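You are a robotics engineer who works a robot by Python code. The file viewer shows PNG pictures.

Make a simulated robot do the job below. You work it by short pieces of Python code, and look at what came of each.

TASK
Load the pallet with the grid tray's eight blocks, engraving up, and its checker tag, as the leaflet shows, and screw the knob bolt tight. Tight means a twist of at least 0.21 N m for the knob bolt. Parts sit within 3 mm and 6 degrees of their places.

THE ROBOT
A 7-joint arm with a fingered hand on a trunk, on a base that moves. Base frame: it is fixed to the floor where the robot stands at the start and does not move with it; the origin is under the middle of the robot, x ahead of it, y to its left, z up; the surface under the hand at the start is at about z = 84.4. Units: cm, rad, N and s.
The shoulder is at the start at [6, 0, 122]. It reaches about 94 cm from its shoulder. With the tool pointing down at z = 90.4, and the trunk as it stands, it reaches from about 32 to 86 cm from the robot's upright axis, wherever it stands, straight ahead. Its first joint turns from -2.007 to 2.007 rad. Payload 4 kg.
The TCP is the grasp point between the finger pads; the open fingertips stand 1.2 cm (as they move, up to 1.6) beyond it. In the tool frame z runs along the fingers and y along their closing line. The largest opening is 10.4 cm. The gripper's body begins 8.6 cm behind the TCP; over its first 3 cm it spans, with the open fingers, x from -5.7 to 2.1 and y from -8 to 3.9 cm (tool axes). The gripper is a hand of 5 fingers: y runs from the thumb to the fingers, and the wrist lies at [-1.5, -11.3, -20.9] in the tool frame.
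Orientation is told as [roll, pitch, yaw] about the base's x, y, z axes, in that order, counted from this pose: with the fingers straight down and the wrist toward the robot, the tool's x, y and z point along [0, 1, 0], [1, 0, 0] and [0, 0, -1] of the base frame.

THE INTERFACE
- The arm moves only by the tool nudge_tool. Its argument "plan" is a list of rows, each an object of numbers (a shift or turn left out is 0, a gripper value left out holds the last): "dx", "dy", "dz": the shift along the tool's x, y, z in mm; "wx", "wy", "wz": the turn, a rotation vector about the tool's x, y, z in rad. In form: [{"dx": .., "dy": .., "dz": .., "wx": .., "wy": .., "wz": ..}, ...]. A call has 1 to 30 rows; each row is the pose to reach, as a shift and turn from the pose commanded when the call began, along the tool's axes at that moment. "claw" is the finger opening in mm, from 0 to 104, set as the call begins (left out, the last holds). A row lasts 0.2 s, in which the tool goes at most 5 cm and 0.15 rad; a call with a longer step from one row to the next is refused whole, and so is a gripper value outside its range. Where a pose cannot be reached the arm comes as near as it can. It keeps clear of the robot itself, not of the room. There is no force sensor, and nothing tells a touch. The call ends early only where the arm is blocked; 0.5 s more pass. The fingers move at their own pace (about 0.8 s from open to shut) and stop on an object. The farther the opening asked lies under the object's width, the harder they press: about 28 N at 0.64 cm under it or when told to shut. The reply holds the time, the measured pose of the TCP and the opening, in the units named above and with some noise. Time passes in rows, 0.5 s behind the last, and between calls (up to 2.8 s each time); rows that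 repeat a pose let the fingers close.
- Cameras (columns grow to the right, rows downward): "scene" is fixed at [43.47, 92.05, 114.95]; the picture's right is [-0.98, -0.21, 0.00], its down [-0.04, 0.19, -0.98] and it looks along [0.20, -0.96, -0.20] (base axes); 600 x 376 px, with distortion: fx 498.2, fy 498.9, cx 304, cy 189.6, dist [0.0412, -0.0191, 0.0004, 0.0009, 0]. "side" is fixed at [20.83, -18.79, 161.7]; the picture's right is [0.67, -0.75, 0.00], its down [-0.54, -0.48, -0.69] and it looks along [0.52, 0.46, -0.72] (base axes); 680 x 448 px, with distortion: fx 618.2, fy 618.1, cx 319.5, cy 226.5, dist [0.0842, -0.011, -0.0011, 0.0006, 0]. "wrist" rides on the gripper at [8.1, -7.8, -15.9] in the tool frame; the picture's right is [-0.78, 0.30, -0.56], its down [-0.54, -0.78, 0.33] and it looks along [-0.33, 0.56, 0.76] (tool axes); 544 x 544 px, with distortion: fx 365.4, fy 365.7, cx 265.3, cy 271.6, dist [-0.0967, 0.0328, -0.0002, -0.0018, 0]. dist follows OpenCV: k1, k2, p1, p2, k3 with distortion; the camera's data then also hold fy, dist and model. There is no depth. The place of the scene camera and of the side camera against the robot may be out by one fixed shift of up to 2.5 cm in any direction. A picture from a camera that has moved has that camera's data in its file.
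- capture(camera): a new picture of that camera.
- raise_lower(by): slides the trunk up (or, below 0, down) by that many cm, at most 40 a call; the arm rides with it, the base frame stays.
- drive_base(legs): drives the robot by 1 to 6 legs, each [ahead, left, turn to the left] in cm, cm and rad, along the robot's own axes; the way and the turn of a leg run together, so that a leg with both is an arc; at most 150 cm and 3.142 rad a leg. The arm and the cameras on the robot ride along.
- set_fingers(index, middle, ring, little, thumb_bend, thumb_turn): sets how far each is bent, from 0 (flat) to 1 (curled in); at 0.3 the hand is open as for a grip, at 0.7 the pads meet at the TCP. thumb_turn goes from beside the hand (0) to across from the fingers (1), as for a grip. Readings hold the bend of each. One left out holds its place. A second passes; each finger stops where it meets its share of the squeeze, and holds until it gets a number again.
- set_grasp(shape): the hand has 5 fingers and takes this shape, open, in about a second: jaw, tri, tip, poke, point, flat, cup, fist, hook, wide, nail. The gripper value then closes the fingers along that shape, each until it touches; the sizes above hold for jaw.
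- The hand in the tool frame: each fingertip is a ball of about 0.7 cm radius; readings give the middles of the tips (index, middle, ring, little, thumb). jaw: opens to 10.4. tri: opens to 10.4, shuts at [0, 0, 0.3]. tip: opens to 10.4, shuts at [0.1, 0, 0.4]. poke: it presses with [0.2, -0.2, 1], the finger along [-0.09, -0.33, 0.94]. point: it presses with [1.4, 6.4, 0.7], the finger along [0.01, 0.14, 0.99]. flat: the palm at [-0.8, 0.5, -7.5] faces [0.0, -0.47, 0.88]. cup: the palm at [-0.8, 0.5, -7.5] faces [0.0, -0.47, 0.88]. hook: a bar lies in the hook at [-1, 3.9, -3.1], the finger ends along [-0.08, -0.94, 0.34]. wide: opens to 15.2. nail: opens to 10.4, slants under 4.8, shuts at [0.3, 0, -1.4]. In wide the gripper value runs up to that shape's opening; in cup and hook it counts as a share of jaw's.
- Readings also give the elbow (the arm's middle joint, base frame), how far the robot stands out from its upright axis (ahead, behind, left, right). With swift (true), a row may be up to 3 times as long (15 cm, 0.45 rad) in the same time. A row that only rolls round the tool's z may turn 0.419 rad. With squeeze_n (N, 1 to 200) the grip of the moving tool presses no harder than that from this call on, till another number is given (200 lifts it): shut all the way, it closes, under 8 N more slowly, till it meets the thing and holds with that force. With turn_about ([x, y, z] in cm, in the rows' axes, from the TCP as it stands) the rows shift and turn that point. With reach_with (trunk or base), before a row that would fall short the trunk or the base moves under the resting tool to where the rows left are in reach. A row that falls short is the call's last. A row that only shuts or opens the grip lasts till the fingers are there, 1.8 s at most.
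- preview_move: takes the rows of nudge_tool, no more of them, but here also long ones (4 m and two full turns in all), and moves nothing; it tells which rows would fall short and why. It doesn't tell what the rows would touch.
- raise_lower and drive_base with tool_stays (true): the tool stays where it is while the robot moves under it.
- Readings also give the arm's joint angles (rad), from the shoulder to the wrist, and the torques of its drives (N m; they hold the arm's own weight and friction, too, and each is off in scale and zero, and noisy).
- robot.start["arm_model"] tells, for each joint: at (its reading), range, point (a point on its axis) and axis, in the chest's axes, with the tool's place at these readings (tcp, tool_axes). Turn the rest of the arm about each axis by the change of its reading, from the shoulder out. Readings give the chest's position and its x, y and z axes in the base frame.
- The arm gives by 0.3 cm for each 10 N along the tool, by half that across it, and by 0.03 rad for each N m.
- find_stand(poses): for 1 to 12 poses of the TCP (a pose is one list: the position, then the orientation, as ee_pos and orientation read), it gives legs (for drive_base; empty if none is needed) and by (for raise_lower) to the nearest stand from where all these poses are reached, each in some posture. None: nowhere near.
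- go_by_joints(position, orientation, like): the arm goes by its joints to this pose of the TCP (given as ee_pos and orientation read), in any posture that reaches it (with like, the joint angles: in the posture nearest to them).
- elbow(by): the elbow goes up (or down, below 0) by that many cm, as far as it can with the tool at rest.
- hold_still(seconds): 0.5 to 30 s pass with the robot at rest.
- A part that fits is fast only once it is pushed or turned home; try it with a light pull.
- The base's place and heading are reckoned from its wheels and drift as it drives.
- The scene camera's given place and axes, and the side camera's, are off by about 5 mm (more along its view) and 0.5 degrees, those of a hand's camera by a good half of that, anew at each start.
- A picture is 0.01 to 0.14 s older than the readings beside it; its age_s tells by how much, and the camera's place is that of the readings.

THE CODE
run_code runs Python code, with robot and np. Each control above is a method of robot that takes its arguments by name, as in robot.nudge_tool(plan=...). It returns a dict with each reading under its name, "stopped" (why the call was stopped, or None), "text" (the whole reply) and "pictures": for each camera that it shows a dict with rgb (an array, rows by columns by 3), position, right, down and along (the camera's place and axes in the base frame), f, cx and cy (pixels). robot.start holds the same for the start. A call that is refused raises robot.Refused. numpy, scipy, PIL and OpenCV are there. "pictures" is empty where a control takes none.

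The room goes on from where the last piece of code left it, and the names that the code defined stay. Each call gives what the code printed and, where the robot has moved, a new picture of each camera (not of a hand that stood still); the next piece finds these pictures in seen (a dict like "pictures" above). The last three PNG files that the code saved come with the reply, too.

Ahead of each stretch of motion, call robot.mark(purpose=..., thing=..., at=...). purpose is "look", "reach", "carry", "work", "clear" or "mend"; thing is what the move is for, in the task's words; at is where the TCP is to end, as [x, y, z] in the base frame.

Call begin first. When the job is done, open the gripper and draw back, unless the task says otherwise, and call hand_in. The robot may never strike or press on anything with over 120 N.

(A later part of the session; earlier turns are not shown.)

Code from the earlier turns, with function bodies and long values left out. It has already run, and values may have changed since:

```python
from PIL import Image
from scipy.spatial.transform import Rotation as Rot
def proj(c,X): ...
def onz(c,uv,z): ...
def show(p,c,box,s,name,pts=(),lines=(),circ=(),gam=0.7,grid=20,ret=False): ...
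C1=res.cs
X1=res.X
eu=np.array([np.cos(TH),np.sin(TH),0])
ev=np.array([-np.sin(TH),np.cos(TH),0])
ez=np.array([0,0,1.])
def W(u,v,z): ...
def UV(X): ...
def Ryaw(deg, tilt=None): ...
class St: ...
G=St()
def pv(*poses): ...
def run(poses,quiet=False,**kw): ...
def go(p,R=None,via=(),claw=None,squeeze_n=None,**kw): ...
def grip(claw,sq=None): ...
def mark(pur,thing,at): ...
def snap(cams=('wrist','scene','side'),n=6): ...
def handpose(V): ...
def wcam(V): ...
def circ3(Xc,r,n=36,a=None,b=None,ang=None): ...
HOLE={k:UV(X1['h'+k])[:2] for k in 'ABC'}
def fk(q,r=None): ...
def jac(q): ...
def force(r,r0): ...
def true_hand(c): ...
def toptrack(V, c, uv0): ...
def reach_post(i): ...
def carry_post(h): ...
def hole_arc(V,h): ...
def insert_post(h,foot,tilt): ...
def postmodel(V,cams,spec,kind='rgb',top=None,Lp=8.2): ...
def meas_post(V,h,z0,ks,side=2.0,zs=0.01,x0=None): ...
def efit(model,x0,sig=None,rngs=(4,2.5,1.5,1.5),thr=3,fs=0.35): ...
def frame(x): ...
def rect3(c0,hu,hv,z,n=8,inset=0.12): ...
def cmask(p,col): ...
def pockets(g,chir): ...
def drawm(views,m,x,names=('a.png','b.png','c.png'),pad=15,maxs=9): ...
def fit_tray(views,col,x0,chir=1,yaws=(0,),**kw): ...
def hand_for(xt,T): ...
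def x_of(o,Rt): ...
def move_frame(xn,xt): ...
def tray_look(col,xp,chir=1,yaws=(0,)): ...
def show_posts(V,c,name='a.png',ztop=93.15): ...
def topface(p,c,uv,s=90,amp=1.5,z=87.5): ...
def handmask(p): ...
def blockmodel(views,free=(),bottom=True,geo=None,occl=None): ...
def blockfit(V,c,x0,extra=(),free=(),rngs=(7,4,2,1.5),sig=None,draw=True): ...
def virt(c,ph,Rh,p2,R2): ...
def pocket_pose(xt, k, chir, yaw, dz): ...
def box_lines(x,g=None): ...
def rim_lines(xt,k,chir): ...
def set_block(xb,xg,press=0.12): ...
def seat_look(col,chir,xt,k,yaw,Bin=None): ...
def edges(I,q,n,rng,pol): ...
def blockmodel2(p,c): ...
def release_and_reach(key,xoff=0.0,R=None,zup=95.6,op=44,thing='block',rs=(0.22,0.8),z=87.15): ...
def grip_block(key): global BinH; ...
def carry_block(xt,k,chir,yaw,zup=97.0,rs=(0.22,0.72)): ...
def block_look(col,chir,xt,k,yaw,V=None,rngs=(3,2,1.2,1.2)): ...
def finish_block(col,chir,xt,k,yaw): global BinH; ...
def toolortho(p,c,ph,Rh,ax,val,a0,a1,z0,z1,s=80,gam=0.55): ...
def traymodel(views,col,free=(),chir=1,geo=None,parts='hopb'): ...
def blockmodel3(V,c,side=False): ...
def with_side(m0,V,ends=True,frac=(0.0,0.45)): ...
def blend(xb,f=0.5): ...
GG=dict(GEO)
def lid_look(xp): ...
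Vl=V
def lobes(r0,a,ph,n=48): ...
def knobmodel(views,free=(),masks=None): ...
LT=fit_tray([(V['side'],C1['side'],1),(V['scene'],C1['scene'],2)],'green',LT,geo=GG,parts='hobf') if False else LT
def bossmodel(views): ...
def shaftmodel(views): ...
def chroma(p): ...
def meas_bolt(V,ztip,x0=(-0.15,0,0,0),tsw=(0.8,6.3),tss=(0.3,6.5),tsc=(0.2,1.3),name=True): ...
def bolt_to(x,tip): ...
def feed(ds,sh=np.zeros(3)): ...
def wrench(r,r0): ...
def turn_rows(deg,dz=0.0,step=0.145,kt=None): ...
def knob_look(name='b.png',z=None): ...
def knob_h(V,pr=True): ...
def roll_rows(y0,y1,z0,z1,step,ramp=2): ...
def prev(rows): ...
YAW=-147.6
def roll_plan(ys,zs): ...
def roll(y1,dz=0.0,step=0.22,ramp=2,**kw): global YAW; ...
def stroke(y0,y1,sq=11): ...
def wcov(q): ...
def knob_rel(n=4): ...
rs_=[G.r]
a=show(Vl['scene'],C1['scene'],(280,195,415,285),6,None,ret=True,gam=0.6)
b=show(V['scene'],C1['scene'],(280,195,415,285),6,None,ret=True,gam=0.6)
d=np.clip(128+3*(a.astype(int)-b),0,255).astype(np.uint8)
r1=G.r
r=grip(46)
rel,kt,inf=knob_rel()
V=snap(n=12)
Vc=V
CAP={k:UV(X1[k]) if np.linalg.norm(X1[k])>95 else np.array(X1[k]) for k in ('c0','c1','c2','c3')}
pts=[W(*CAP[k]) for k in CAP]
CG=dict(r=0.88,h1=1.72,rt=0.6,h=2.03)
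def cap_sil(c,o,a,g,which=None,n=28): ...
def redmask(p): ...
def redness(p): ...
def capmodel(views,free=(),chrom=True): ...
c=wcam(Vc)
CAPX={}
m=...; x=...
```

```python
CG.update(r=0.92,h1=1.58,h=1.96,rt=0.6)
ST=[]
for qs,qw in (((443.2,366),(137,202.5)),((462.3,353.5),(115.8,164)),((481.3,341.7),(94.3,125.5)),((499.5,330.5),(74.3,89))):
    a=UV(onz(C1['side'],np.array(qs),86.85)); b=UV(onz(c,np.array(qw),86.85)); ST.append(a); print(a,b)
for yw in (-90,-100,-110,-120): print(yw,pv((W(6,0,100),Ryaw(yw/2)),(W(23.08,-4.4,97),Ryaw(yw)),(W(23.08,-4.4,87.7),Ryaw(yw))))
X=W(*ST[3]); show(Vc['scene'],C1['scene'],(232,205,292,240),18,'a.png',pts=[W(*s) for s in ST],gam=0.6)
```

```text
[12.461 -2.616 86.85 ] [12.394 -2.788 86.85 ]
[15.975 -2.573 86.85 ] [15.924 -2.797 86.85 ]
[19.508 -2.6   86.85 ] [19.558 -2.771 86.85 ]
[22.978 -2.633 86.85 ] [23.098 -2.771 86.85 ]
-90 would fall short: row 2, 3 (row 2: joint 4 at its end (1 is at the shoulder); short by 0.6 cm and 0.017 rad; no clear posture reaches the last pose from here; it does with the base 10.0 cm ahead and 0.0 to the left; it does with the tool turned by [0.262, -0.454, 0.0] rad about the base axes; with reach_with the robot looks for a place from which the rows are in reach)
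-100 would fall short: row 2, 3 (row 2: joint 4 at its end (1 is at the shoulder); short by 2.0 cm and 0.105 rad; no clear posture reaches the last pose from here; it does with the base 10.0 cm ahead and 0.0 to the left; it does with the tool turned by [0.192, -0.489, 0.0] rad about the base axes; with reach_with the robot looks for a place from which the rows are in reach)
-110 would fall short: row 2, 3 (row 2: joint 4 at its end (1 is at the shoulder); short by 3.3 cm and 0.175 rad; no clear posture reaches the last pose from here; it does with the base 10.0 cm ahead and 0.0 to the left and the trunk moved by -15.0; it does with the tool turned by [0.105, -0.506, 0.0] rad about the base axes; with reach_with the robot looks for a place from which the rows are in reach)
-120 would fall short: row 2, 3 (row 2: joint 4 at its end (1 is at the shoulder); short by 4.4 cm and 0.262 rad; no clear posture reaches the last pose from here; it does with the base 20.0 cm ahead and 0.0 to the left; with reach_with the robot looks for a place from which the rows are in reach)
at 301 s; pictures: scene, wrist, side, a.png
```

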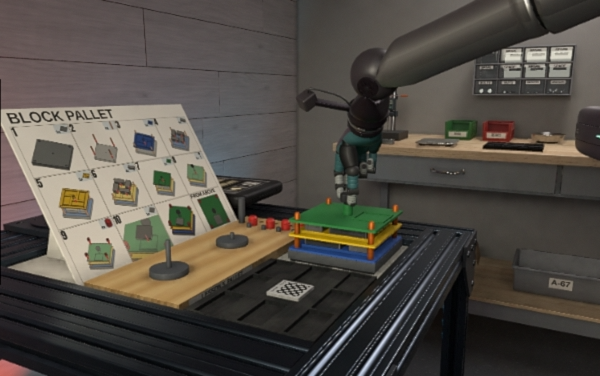

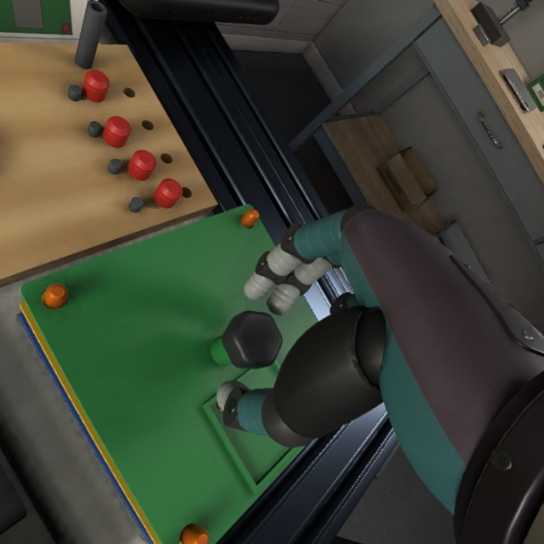

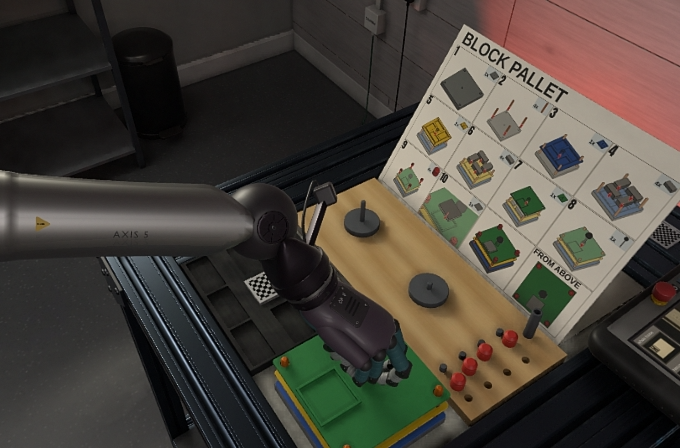

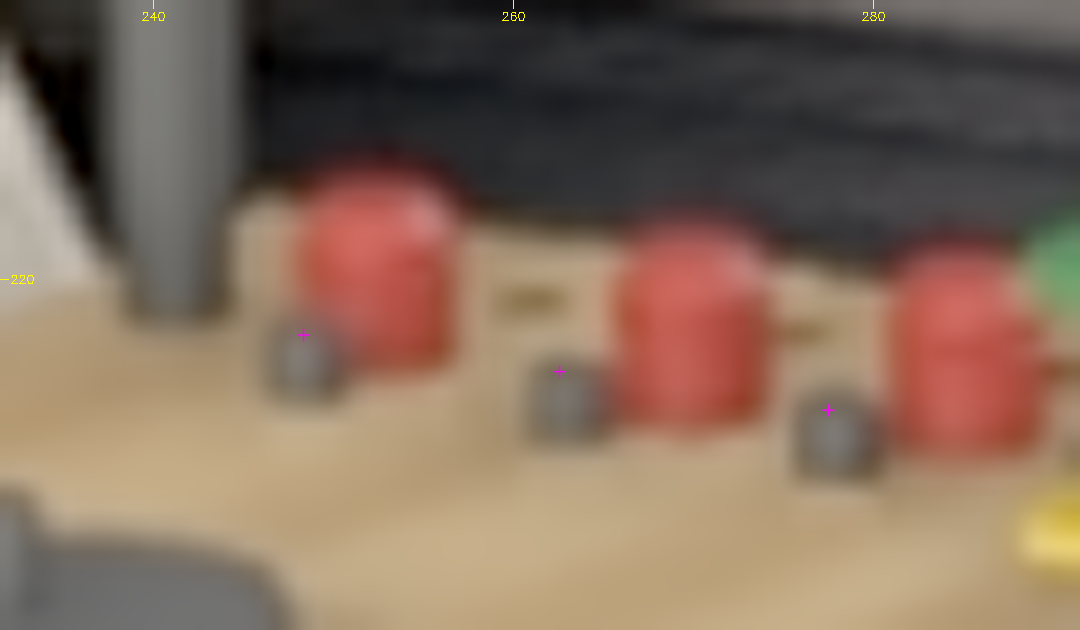

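```python
PG=dict(r=0.5,h1=0.6,rt=0.29,h=1.18)
def orangeness(p):
    im=p['f32']; return np.repeat((im[...,0]-0.8*im[...,1]-0.2*im[...,2])[...,None],3,2)
def orangemask(p):
    im=p['f32']; return (im[...,0]>1.3*im[...,1])&(im[...,1]>1.35*im[...,2])&(im[...,0]>30)
def tipmodel(views,free=()):
    pre=[(orangeness(p),c,orangemask(p)) for p,c in views]; wh={}
    def m(x):
        g=dict(PG); g.update(zip(free,x[3:])); o=W(*x[:3]); out=[]
        for i,(I,c,OM) in enumerate(pre):
            P,T,N,w=cap_sil(c,o,ez,g,wh.get(i),n=20); wh[i]=w; P,T,N=P[:-6],T[:-6],N[:-6]
            out.append((I,c,P,T,N,0,OM,-1.5))
        return out
    return m
def lid_wrist(V,x0,pr=True):
    c=wcam(V); m=traymodel([(V['wrist'],c,0)],'green',geo=GG,parts='of')
    x=efit(m,x0,sig=[.2,.2,.05,.01,.002,.002],rngs=(5,3,2,1.5),thr=1.5)
    if pr: print('lid seen',x,efit.info)
    o,Rt=frame(x); o2,Rt2=frame(x0); ph,Rh=handpose(V)
    return virt(c,o,Rt,o2,Rt2),o2+Rt2@Rt.T@(ph-o),Rt2@Rt.T@Rh,m,x
LT=fit_tray([(Vc['side'],C1['side'],1),(Vc['scene'],C1['scene'],2)],'green',[-0.02,0.02,91.96,-0.017,0,0],geo=GG,parts='of'); LT[4:]=0
cv_,ph,Rh,m,x=lid_wrist(Vc,LT); drawm([(Vc['wrist'],m(x)[0][1],0)],m,x,names=('c.png',))
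PT={}
for h in 'ABCD':
    x0=[*HOLE[h],91.97]
    vs=([(Vc['side'],C1['side'])] if h!='A' else [])+[(Vc['scene'],C1['scene'])]
    x=efit(tipmodel(vs),x0,sig=[.2,.2,.01],rngs=(2.5,1.5,1.2),thr=1.0); print(h,'fixed',x,efit.info); PT[h]=x
    if h!='D':
        x=efit(tipmodel([(Vc['wrist'],cv_)],free=('r','h1','rt')),x0+[.5,.6,.29],sig=[.2,.2,.01,.05,.1,.05],rngs=(3,2,1.2),thr=1.0); print(h,'wrist',x,efit.info)
    o,Rl=frame(LT); print('   lid hole',UV(o+Rl@np.r_[np.sign(HOLE[h])*6.8,0]))
```

```text
tray [-0.035  0.02  91.967 -0.015 -0.002  0.002] (0.23, 133, 176)
lid seen [-0.098 -0.054 92.16  -0.012 -0.001  0.001] (0.17, 62, 104)
A fixed [ 6.76   6.712 91.97 ] (0.15, 13, 22)
A wrist [ 6.824  6.773 91.97   0.534  0.67   0.29 ] (0.07, 17, 22)
   lid hole [ 6.867  6.717 91.967]
B fixed [-6.822  6.839 91.967] (0.12, 37, 44)
B wrist [-6.83   6.841 91.97   0.522  0.731  0.306] (0.16, 9, 22)
   lid hole [-6.732  6.922 91.967]
C fixed [ 6.707 -6.909 91.971] (0.22, 34, 44)
C wrist [ 6.728 -6.806 91.97   0.503  0.673  0.323] (0.06, 21, 22)
   lid hole [ 6.662 -6.881 91.967]
D fixed [-6.873 -6.767 91.967] (0.29, 19, 44)
   lid hole [-6.937 -6.676 91.967]
at 301 s; pictures: a.png, b.png, c.png
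```

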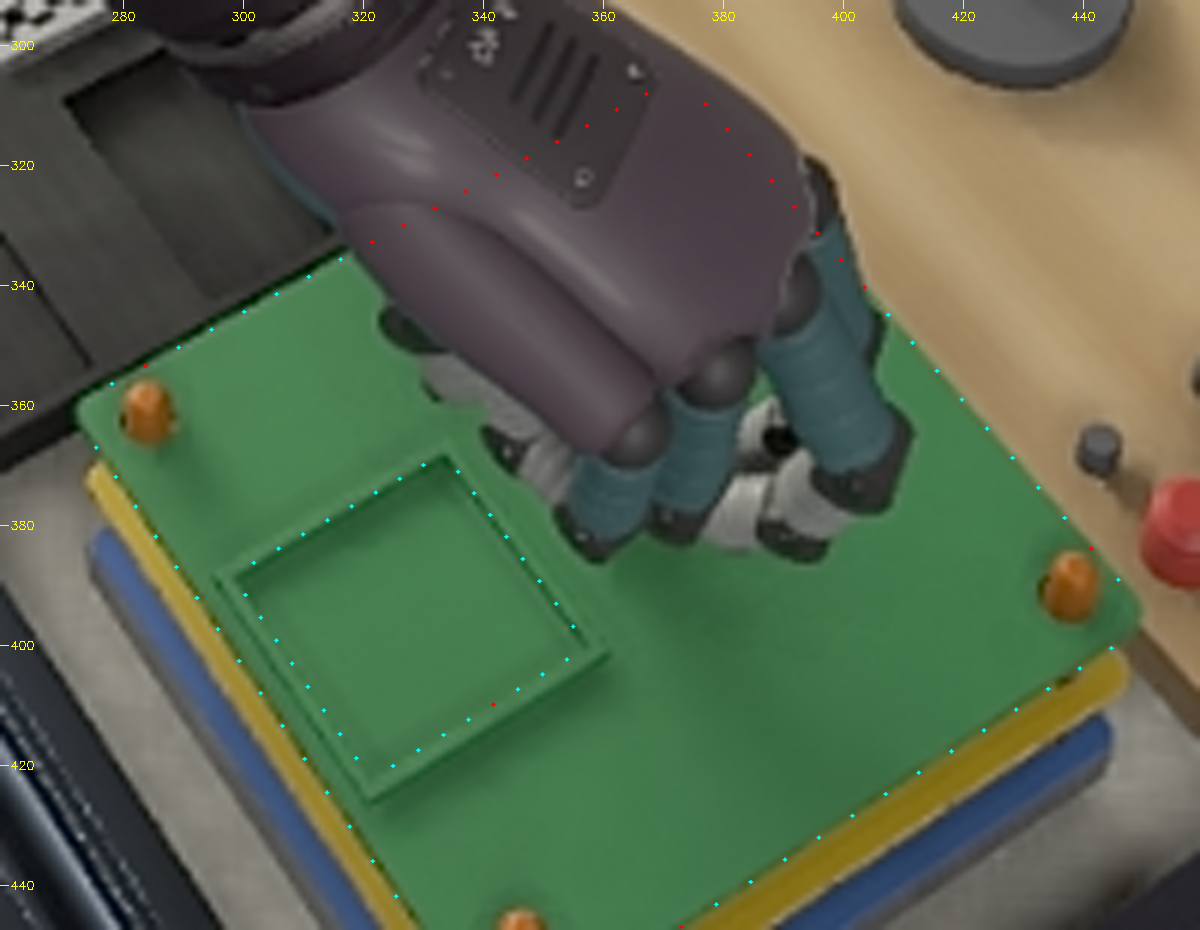

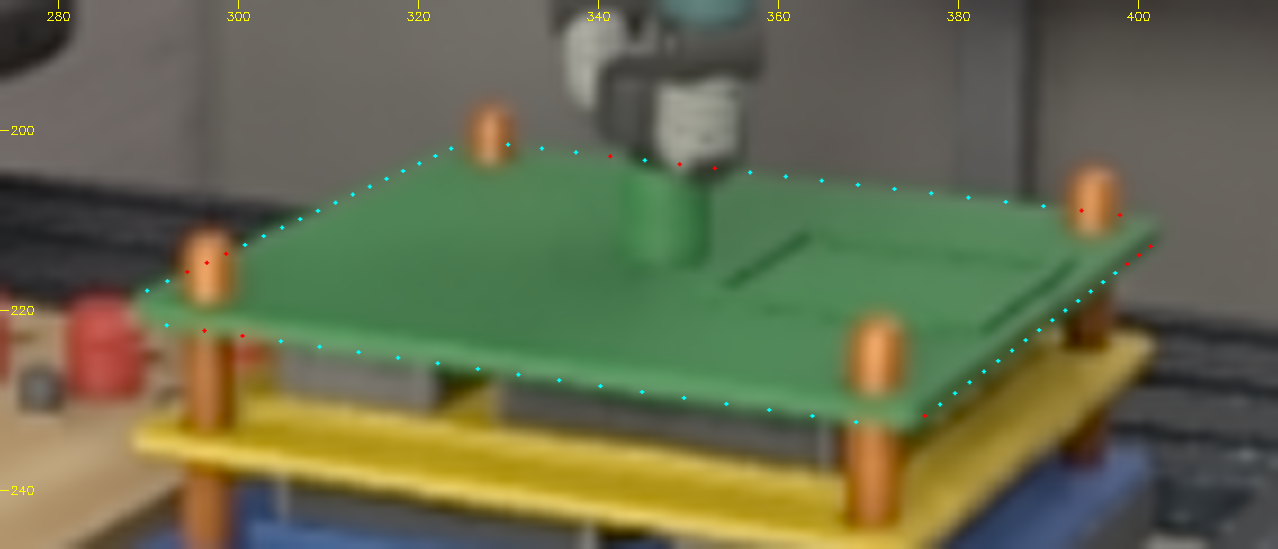

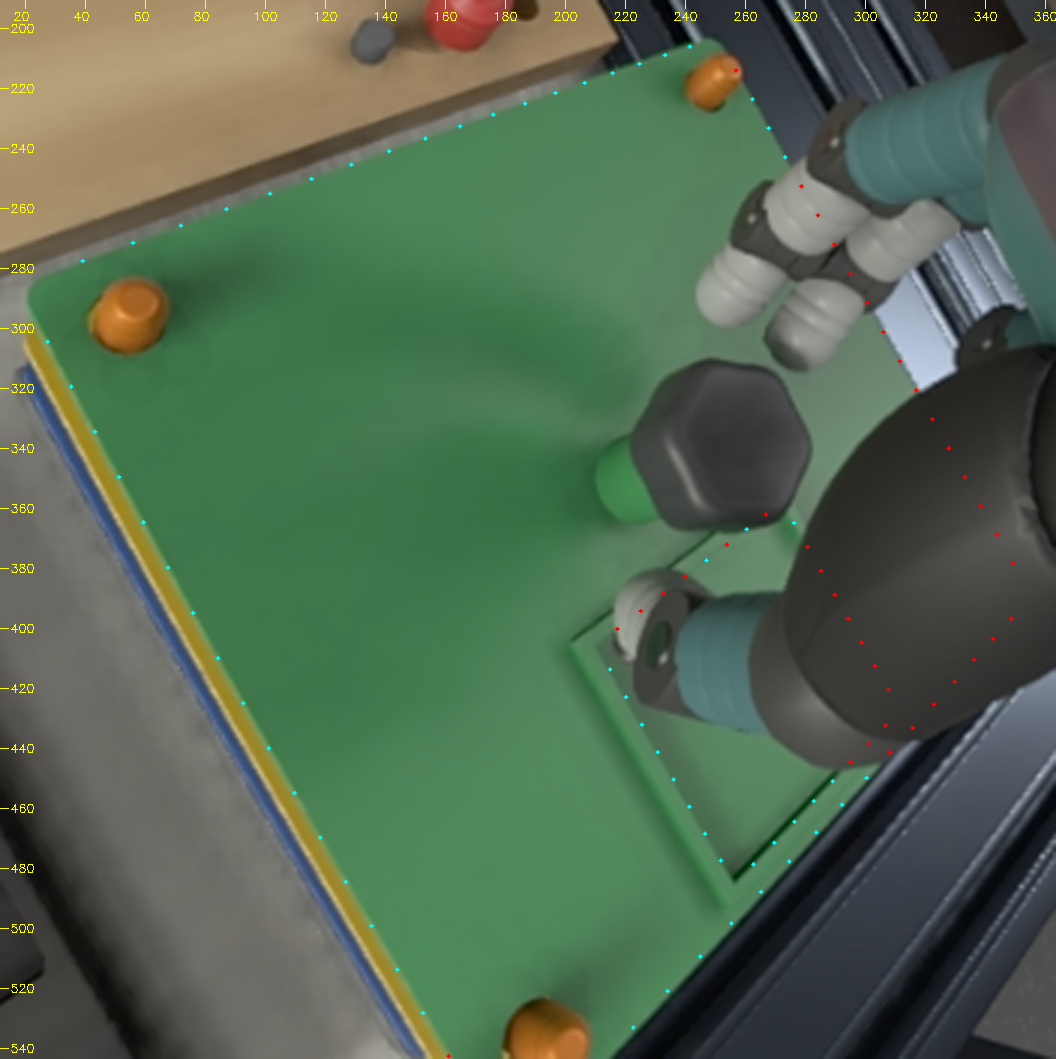

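```python
PT={'A':np.array([6.82,6.75]),'B':np.array([-6.82,6.85]),'C':np.array([6.72,-6.85]),'D':np.array([-6.89,-6.76])}
PG.update(r=0.51,h1=0.68,rt=0.3)
CP={'c0':np.array([12.45,-5.45]),'c1':np.array([15.30,-4.62]),'c2':np.array([18.61,-4.08]),'c3':np.array([23.09,-4.42])}
def cap_in_hand(V,x0,sig=(.3,.3,.02,.003,.003),name='a.png'):
    c=wcam(V); ph,Rh=handpose(V); m=capmodel([(V['wrist'],c,None)])
    x=efit(m,x0,sig=list(sig),rngs=(5,3,2,1.5),thr=1.0); drawm([(V['wrist'],c,0)],m,x,names=(name,),pad=45)
    a=ez+x[3]*eu+x[4]*ev; a/=np.linalg.norm(a)
    print('cap',x,efit.info,'bottom in tool',Rh.T@(W(*x[:3])-ph),'axis',Rh.T@a); return x,Rh.T@(W(*x[:3])-ph),Rh.T@a
k='c2'; R=Ryaw(-55); p=W(CP[k][0]+0.04,CP[k][1]+0.12,87.75)-R@np.array([0.05,0,0])
mark('reach','red cap',p)
go(np.r_[p[:2],95.5],R,via=[np.r_[G.p[:2],99.3],np.r_[p[:2]-5*eu[:2],99.3]],rad=2.0)
r=robot.set_grasp(shape='tip'); print(r['fingertips'])
r=go(p+[0,0,0],R,claw=29,v=2.2,acc=0.7); print(r['fingertips'])
V=snap(n=8); x,cb,ca=cap_in_hand(V,[*CP[k],86.14,0,0])
q=proj(C1['scene'],W(*CP[k],89)); show(V['scene'],C1['scene'],(q[0]-40,q[1]-40,q[0]+40,q[1]+22),14,'b.png',gam=0.6)
```

```text
t 303.3 cmd [18.609 -3.989 95.5  ] err(uvz) [0.01  0.002 0.139] rot [-0.006 -0.002 -0.001] w 4.68 
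[[0.07, 5.74, 0.16], [-0.87, -0.44, -4.36], [-2.55, -0.68, -5.56], [-3.7, -0.82, -6.23], [0.11, -5.88, 0.24]]
t 306.2 cmd [18.609 -3.989 87.75 ] err(uvz) [ 0.105 -0.044  0.091] rot [-0.006 -0.001 -0.002] w 2.91 
[[-0.01, 2.26, 0.48], [-0.94, -0.36, -4.67], [-2.53, -0.71, -5.64], [-3.59, -0.75, -6.13], [-0.04, -2.26, 0.34]]
cap [18.592 -4.104 86.155 -0.    -0.001] (0.19, 31, 36) bottom in tool [-0.139 -0.021  1.686] axis [-0.001  0.006 -1.   ]
at 306 s; pictures: scene, wrist, side, a.png, b.png
```

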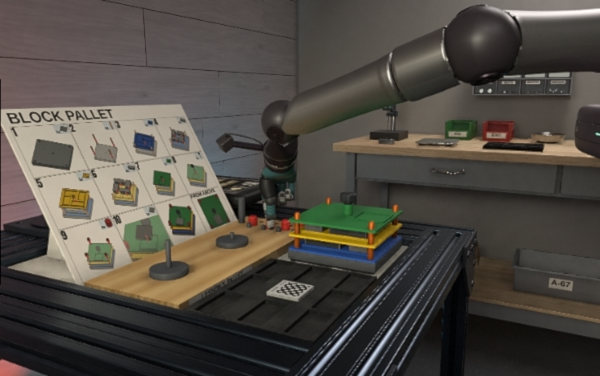

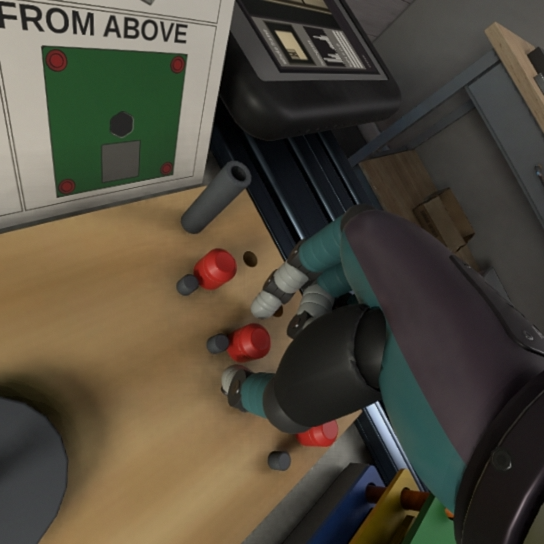

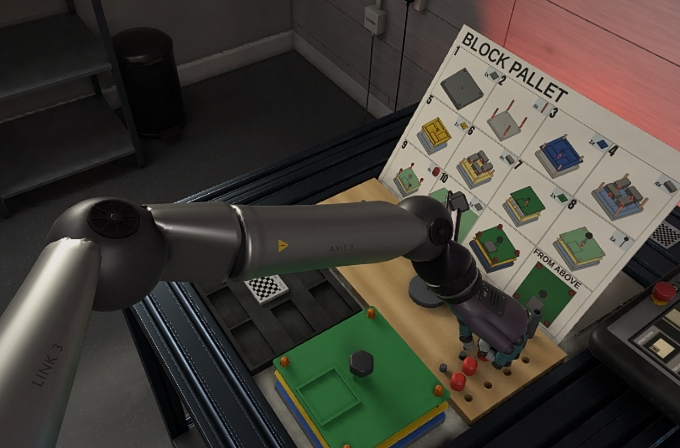

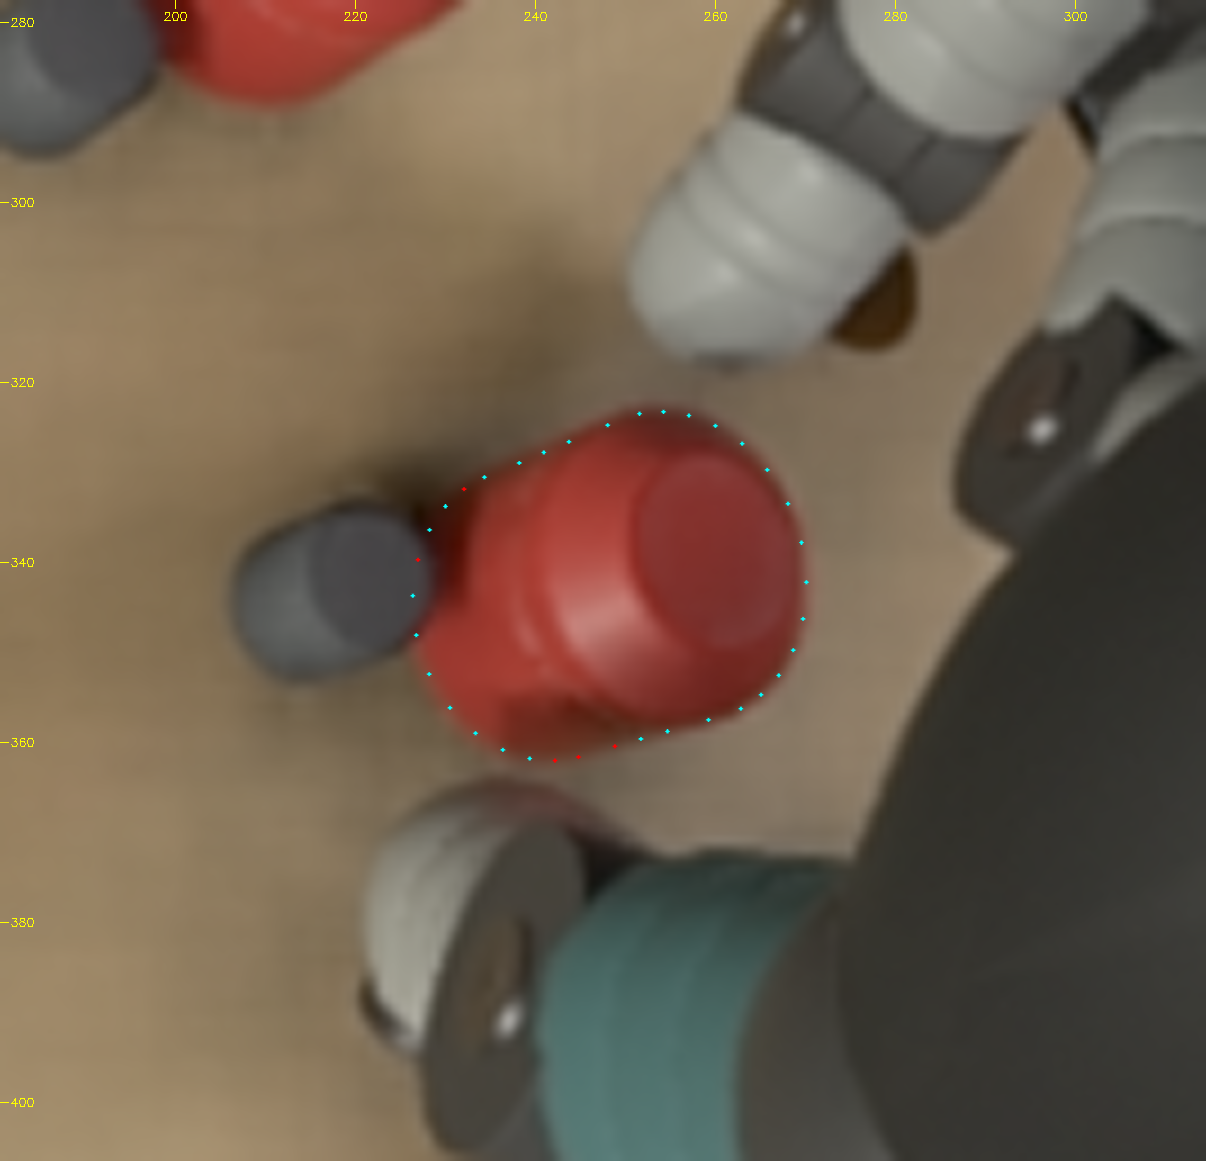

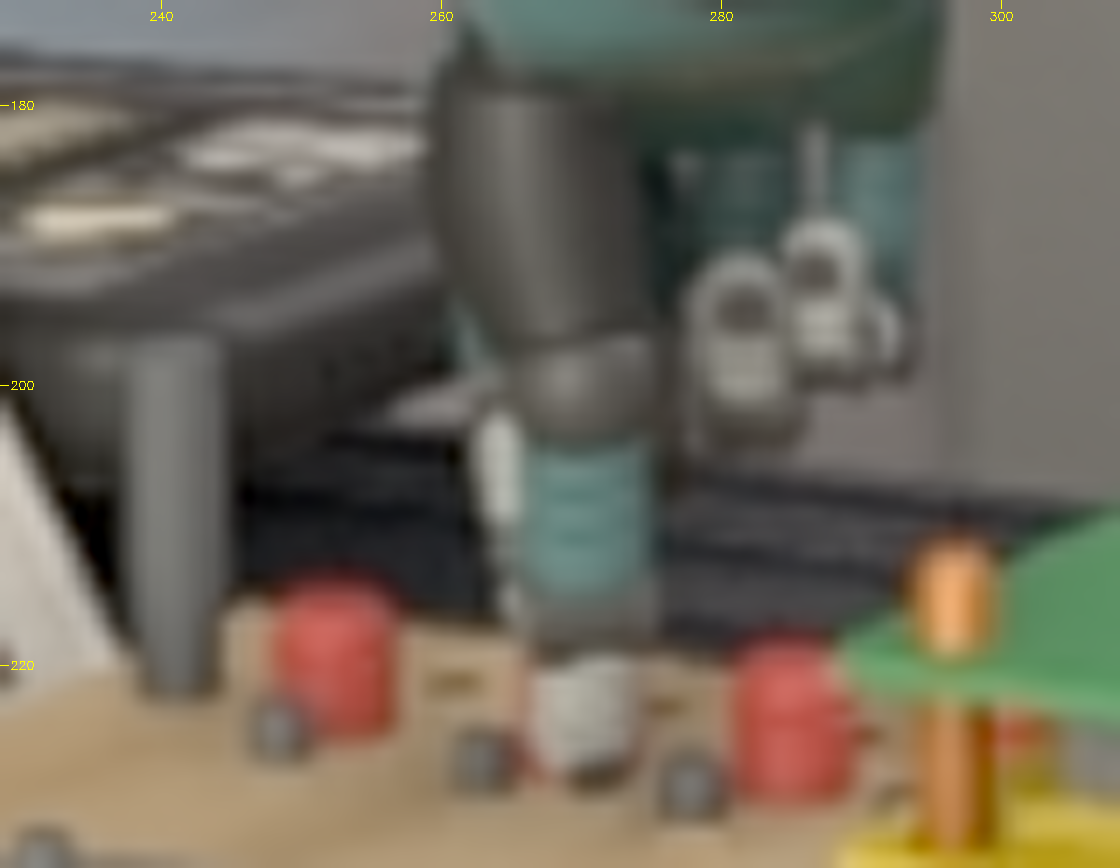

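```python
def pinch(cb,sq=12):
    global CinH
    d=np.array([cb[0]-0.0,0,0.0])*0.8
    if abs(d[0])>0.08: run([(G.p+G.R@(d+[0,0,min(0.12,max(0,cb[2]-1.6))]),G.R)],quiet=True)
    r=grip(0,sq); print(r['fingertips'][0],r['fingertips'][4])
    V=snap(('wrist',),n=6); ph,Rh=handpose(V)
    x,b,a=cap_in_hand(V,[*UV(ph+Rh@np.array([0,0,1.6]))[:2],86.15,0,0]); CinH=(b,a)
pinch(cb)
```

```text
t 307.9 cmd [18.518 -4.053 87.664] err(uvz) [ 0.105 -0.114  0.082] rot [-0.007 -0.     0.   ] w 1.78 
[0.04, 1.35, 0.34] [-0.08, -1.47, 0.2]
cap [18.497 -4.388 86.157  0.    -0.   ] (0.15, 21, 36) bottom in tool [-0.227  0.098  1.591] axis [-0.002  0.007 -1.   ]
at 308 s; pictures: scene, wrist, side, a.png
```

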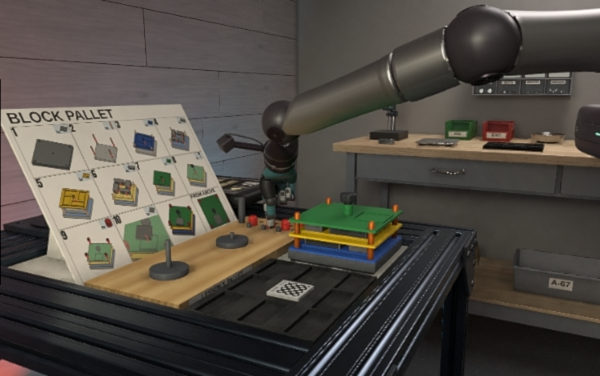

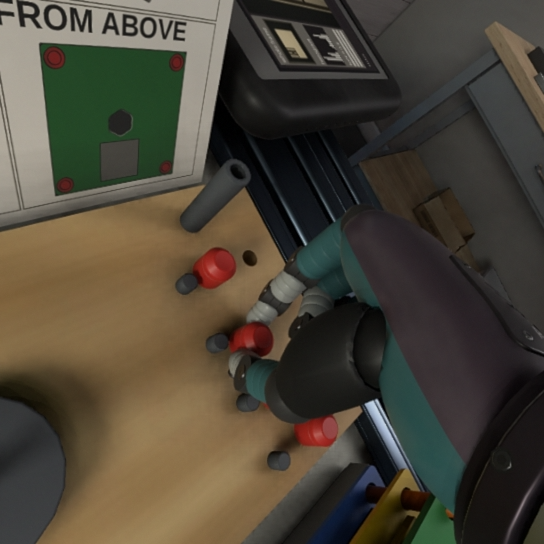

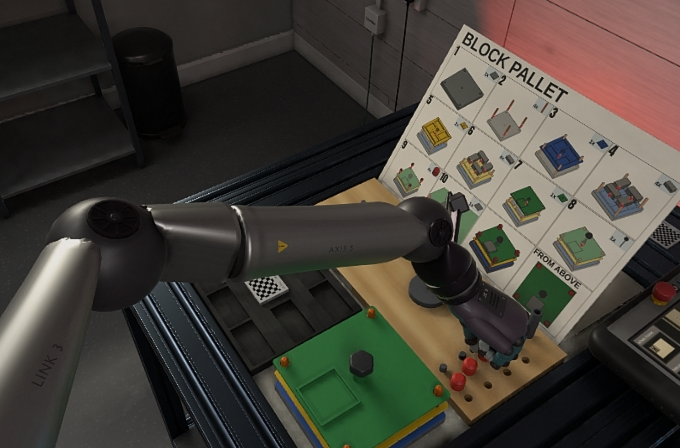

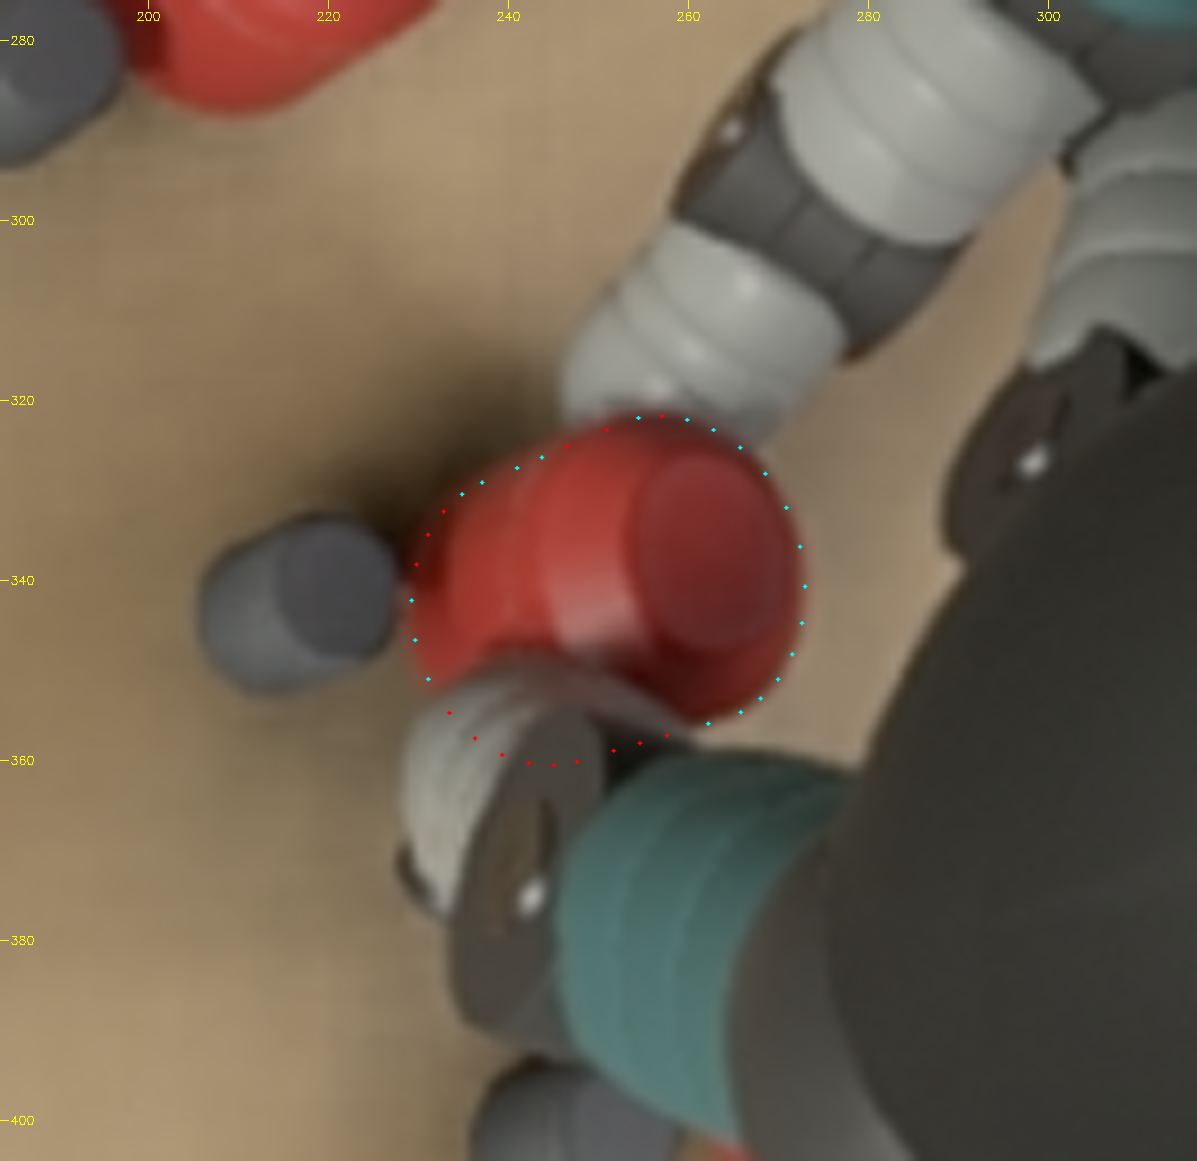

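```python
def capmodel2(p,c,free=()):
    I=redness(p); RM=redmask(p); wh={}
    def m(x):
        g=dict(CG); g.update(zip(free,x[5:])); o=W(*x[:3]); a=ez+x[3]*eu+x[4]*ev; a/=np.linalg.norm(a)
        P,T,N,w=cap_sil(c,o,a,g,wh.get(0)); wh[0]=w
        e1=np.cross(ev,a); e1/=np.linalg.norm(e1); e2=np.cross(a,e1)
        return [(I,c,P,T,N,0,RM,-2.0),(p['f32'],c,*circ3(o+a*g['h'],g['rt'],n=20,a=e1,b=e2),0,RM,-1.5)]
    return m
c=wcam(V); m=capmodel2(V['wrist'],c,free=('r','h1','h','rt'))
x=efit(m,[18.59,-4.1,86.15,0,0,0.92,1.58,1.96,0.55],sig=[.3,.3,.005,.002,.002,.05,.1,.1,.1],rngs=(3,2,1.5),thr=1.0); print(x,efit.info); drawm([(V['wrist'],c,0)],m,x,names=('b.png',),pad=20,maxs=14)
CG.update(zip(('r','h1','h','rt'),x[5:]))
def cap_in_hand(V,x0,sig=(.3,.3,.02,.05,.05),name='a.png',c=None,pose=None):
    c=wcam(V) if c is None else c; ph,Rh=handpose(V) if pose is None else pose; m=capmodel2(V['wrist'],c)
    x=efit(m,x0,sig=list(sig),rngs=(5,3,2,1.5),thr=1.0); drawm([(V['wrist'],c,0)],m,x,names=(name,),pad=40)
    a=ez+x[3]*eu+x[4]*ev; a/=np.linalg.norm(a)
    print('cap',x,efit.info,'bottom in tool',Rh.T@(W(*x[:3])-ph),'axis',Rh.T@a); return x,Rh.T@(W(*x[:3])-ph),Rh.T@a
V1=snap(('wrist',),n=6); ph,Rh=handpose(V1); cap_in_hand(V1,[*UV(ph+Rh@CinH[0]),0,0])
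mark('carry','red cap',W(*PT['B'],93.6))
r=run([(G.p+[0,0,z],G.R) for z in (0.25,0.7,1.1)]); print(r['fingertips'][0],r['fingertips'][4])
V1=snap(('wrist',),n=6); ph,Rh=handpose(V1); x,b,a=cap_in_hand(V1,[*UV(ph+Rh@CinH[0]),0,0])
```

```text
[18.592 -4.11  86.15   0.     0.     0.936  1.567  1.993  0.621] (0.11, 51, 56)
cap [18.468 -4.377 86.166  0.038 -0.004] (0.16, 41, 56) bottom in tool [-0.244  0.072  1.581] axis [ 0.027  0.032 -0.999]
t 309.0 cmd [18.518 -4.053 88.764] err(uvz) [ 0.018 -0.038  0.001] rot [-0.005 -0.001  0.   ] w 1.52 
[0.12, 1.41, 0.44] [-0.01, -1.33, 0.38]
cap [18.455 -4.257 87.181  0.027 -0.022] (0.14, 47, 56) bottom in tool [-0.161  0.081  1.584] axis [ 0.009  0.039 -0.999]
at 309 s; pictures: scene, wrist, side, b.png, a.png
```

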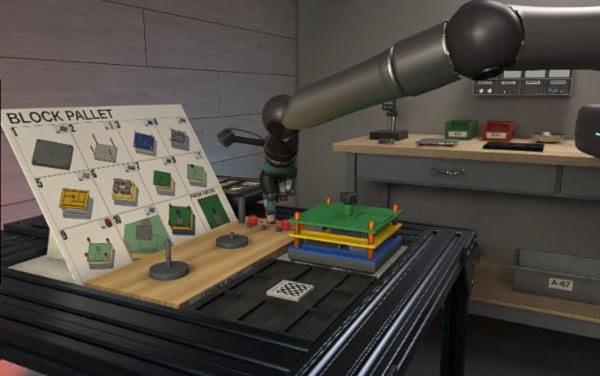

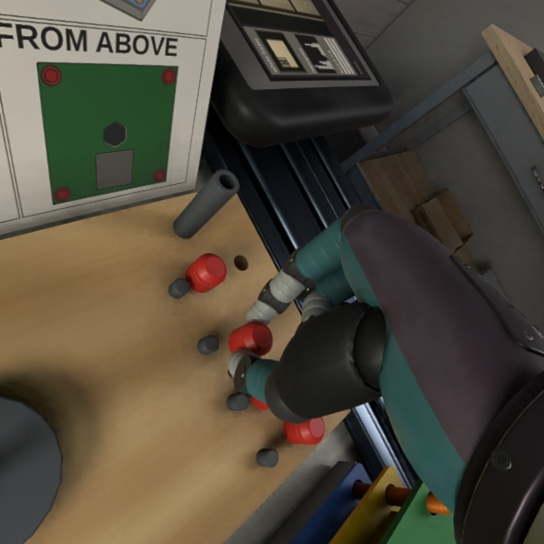

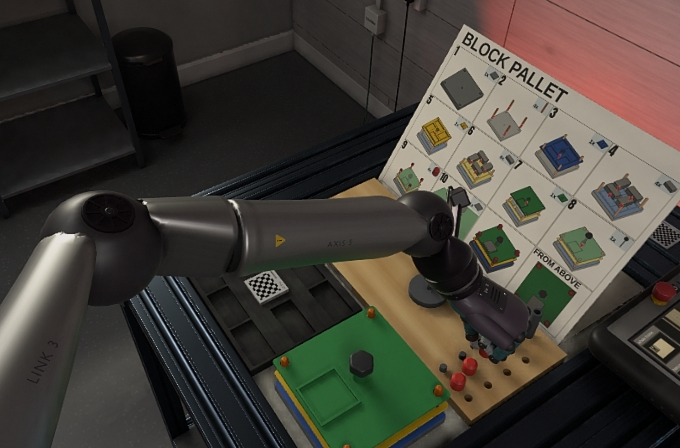

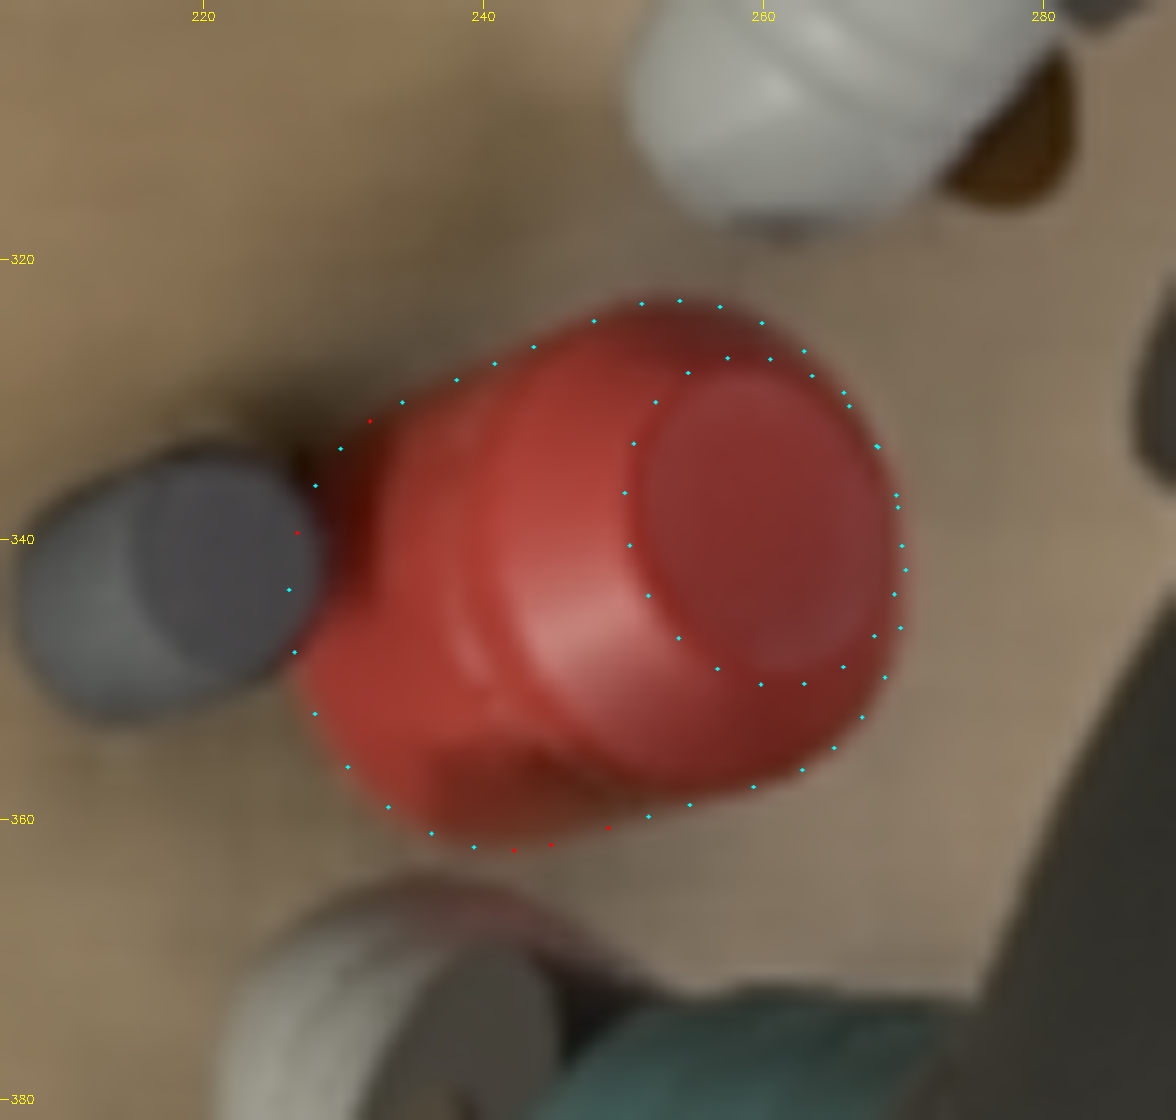

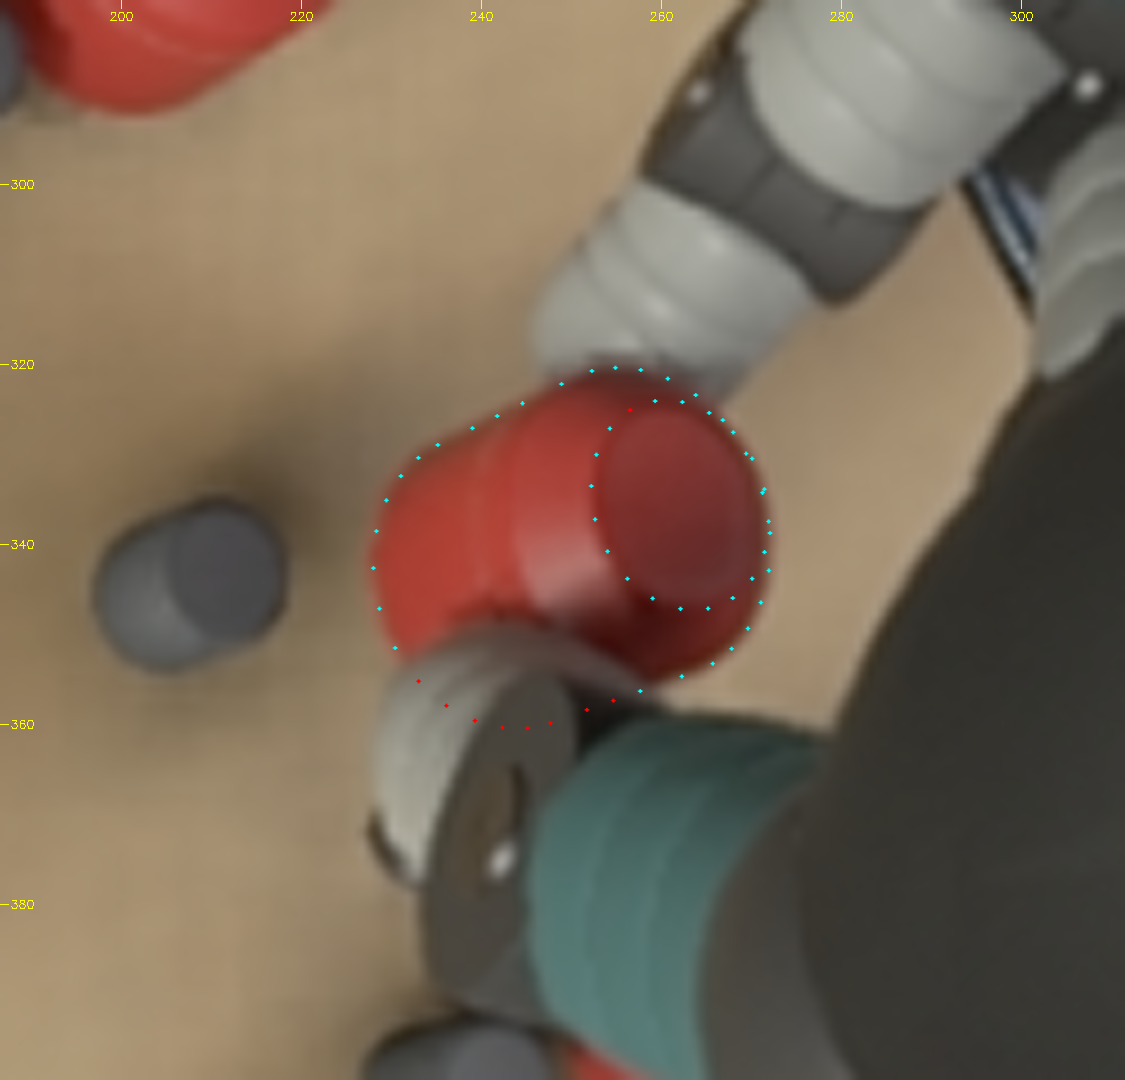

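```python
CinH=(b,a)
def carry_cap(h,yaw,zup=98.5,zb=94.0,rs=(0.25,0.8),via=None):
    R=Ryaw(yaw); ax=R@CinH[1]; R=Rot.from_rotvec(np.cross(ax,ez)*0.7).as_matrix()@R
    p=W(PT[h][0]+0.03,PT[h][1]+0.1,zb)-R@CinH[0]
    mark('carry','red cap',p-[0,0,2.0])
    r=go(p,R,via=[np.r_[G.p[:2],zup],np.r_[p[:2],zup]] if via is None else via,rad=2.2,rs=rs,v=3.6,acc=1.1); print(r['fingertips'][0],r['fingertips'][4])
def cap_look(h,usefixed=True):
    V=snap(n=10); cv_,ph,Rh,m,xl=lid_wrist(V,LT)
    a=Rh@CinH[1]; xp=np.r_[UV(ph+Rh@CinH[0]),a@eu,a@ev]; print('pred',xp)
    xw,b,a=cap_in_hand(V,xp,sig=(.2,.2,.03,.03,.03),c=cv_,pose=(ph,Rh))
    m1=capmodel2(V['wrist'],cv_); m2=capmodel([(V['side'],C1['side'],None),(V['scene'],C1['scene'],None)])
    xa=efit(lambda x:m1(x)+m2(x),xw,sig=[.2,.2,.15,.05,.05],rngs=(2.5,1.5,1.2),thr=1.0); print('all views',xa,efit.info,'off post',xa[:2]-PT[h])
    X=W(*PT[h],93.15); L=[np.r_[circ3(W(*xa[:3]),CG['r'],n=24)[0],circ3(W(*xa[:3]),CG['r'],n=24)[0][:1]],np.r_[circ3(X,0.3,n=24)[0],circ3(X,0.3,n=24)[0][:1]]]
    ims=[]
    for p_,c_,hw,s in ((V['wrist'],cv_,42,6),(V['side'],C1['side'],18,14),(V['scene'],C1['scene'],18,14)):
        q=proj(c_,X+[0,0,1.0]).astype(int); H_,W_=p_['f32'].shape[:2]; q=np.clip(q,hw,[W_-hw,H_-hw]); ims.append(show(p_,c_,(q[0]-hw,q[1]-hw,q[0]+hw,q[1]+hw),s,None,lines=L,gam=0.6,ret=True,grid=0))
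    Image.fromarray(np.hstack(ims)).save('b.png')
    return V,xw,xa
carry_cap('A',-55,zup=97.3)
V,xw,xa=cap_look('A')
```

```text
t 311.7 cmd [ 6.902  7.038 95.583] err(uvz) [ 0.004 -0.109  0.028] rot [-0.    -0.003  0.002] w 1.52 
[0.12, 1.41, 0.44] [-0.01, -1.33, 0.38]
lid seen [ 0.004 -0.012 91.947 -0.01   0.     0.   ] (0.11, 54, 104)
pred [ 6.854  6.74  94.052  0.005 -0.009]
cap [ 6.868  6.734 94.067 -0.005 -0.001] (0.11, 44, 56) bottom in tool [-0.152  0.095  1.57 ] axis [ 0.005  0.027 -1.   ]
all views [ 6.869  6.798 94.157  0.003  0.   ] (0.08, 48, 128) off post [0.049 0.048]
at 312 s; pictures: scene, wrist, side, a.png, b.png
```

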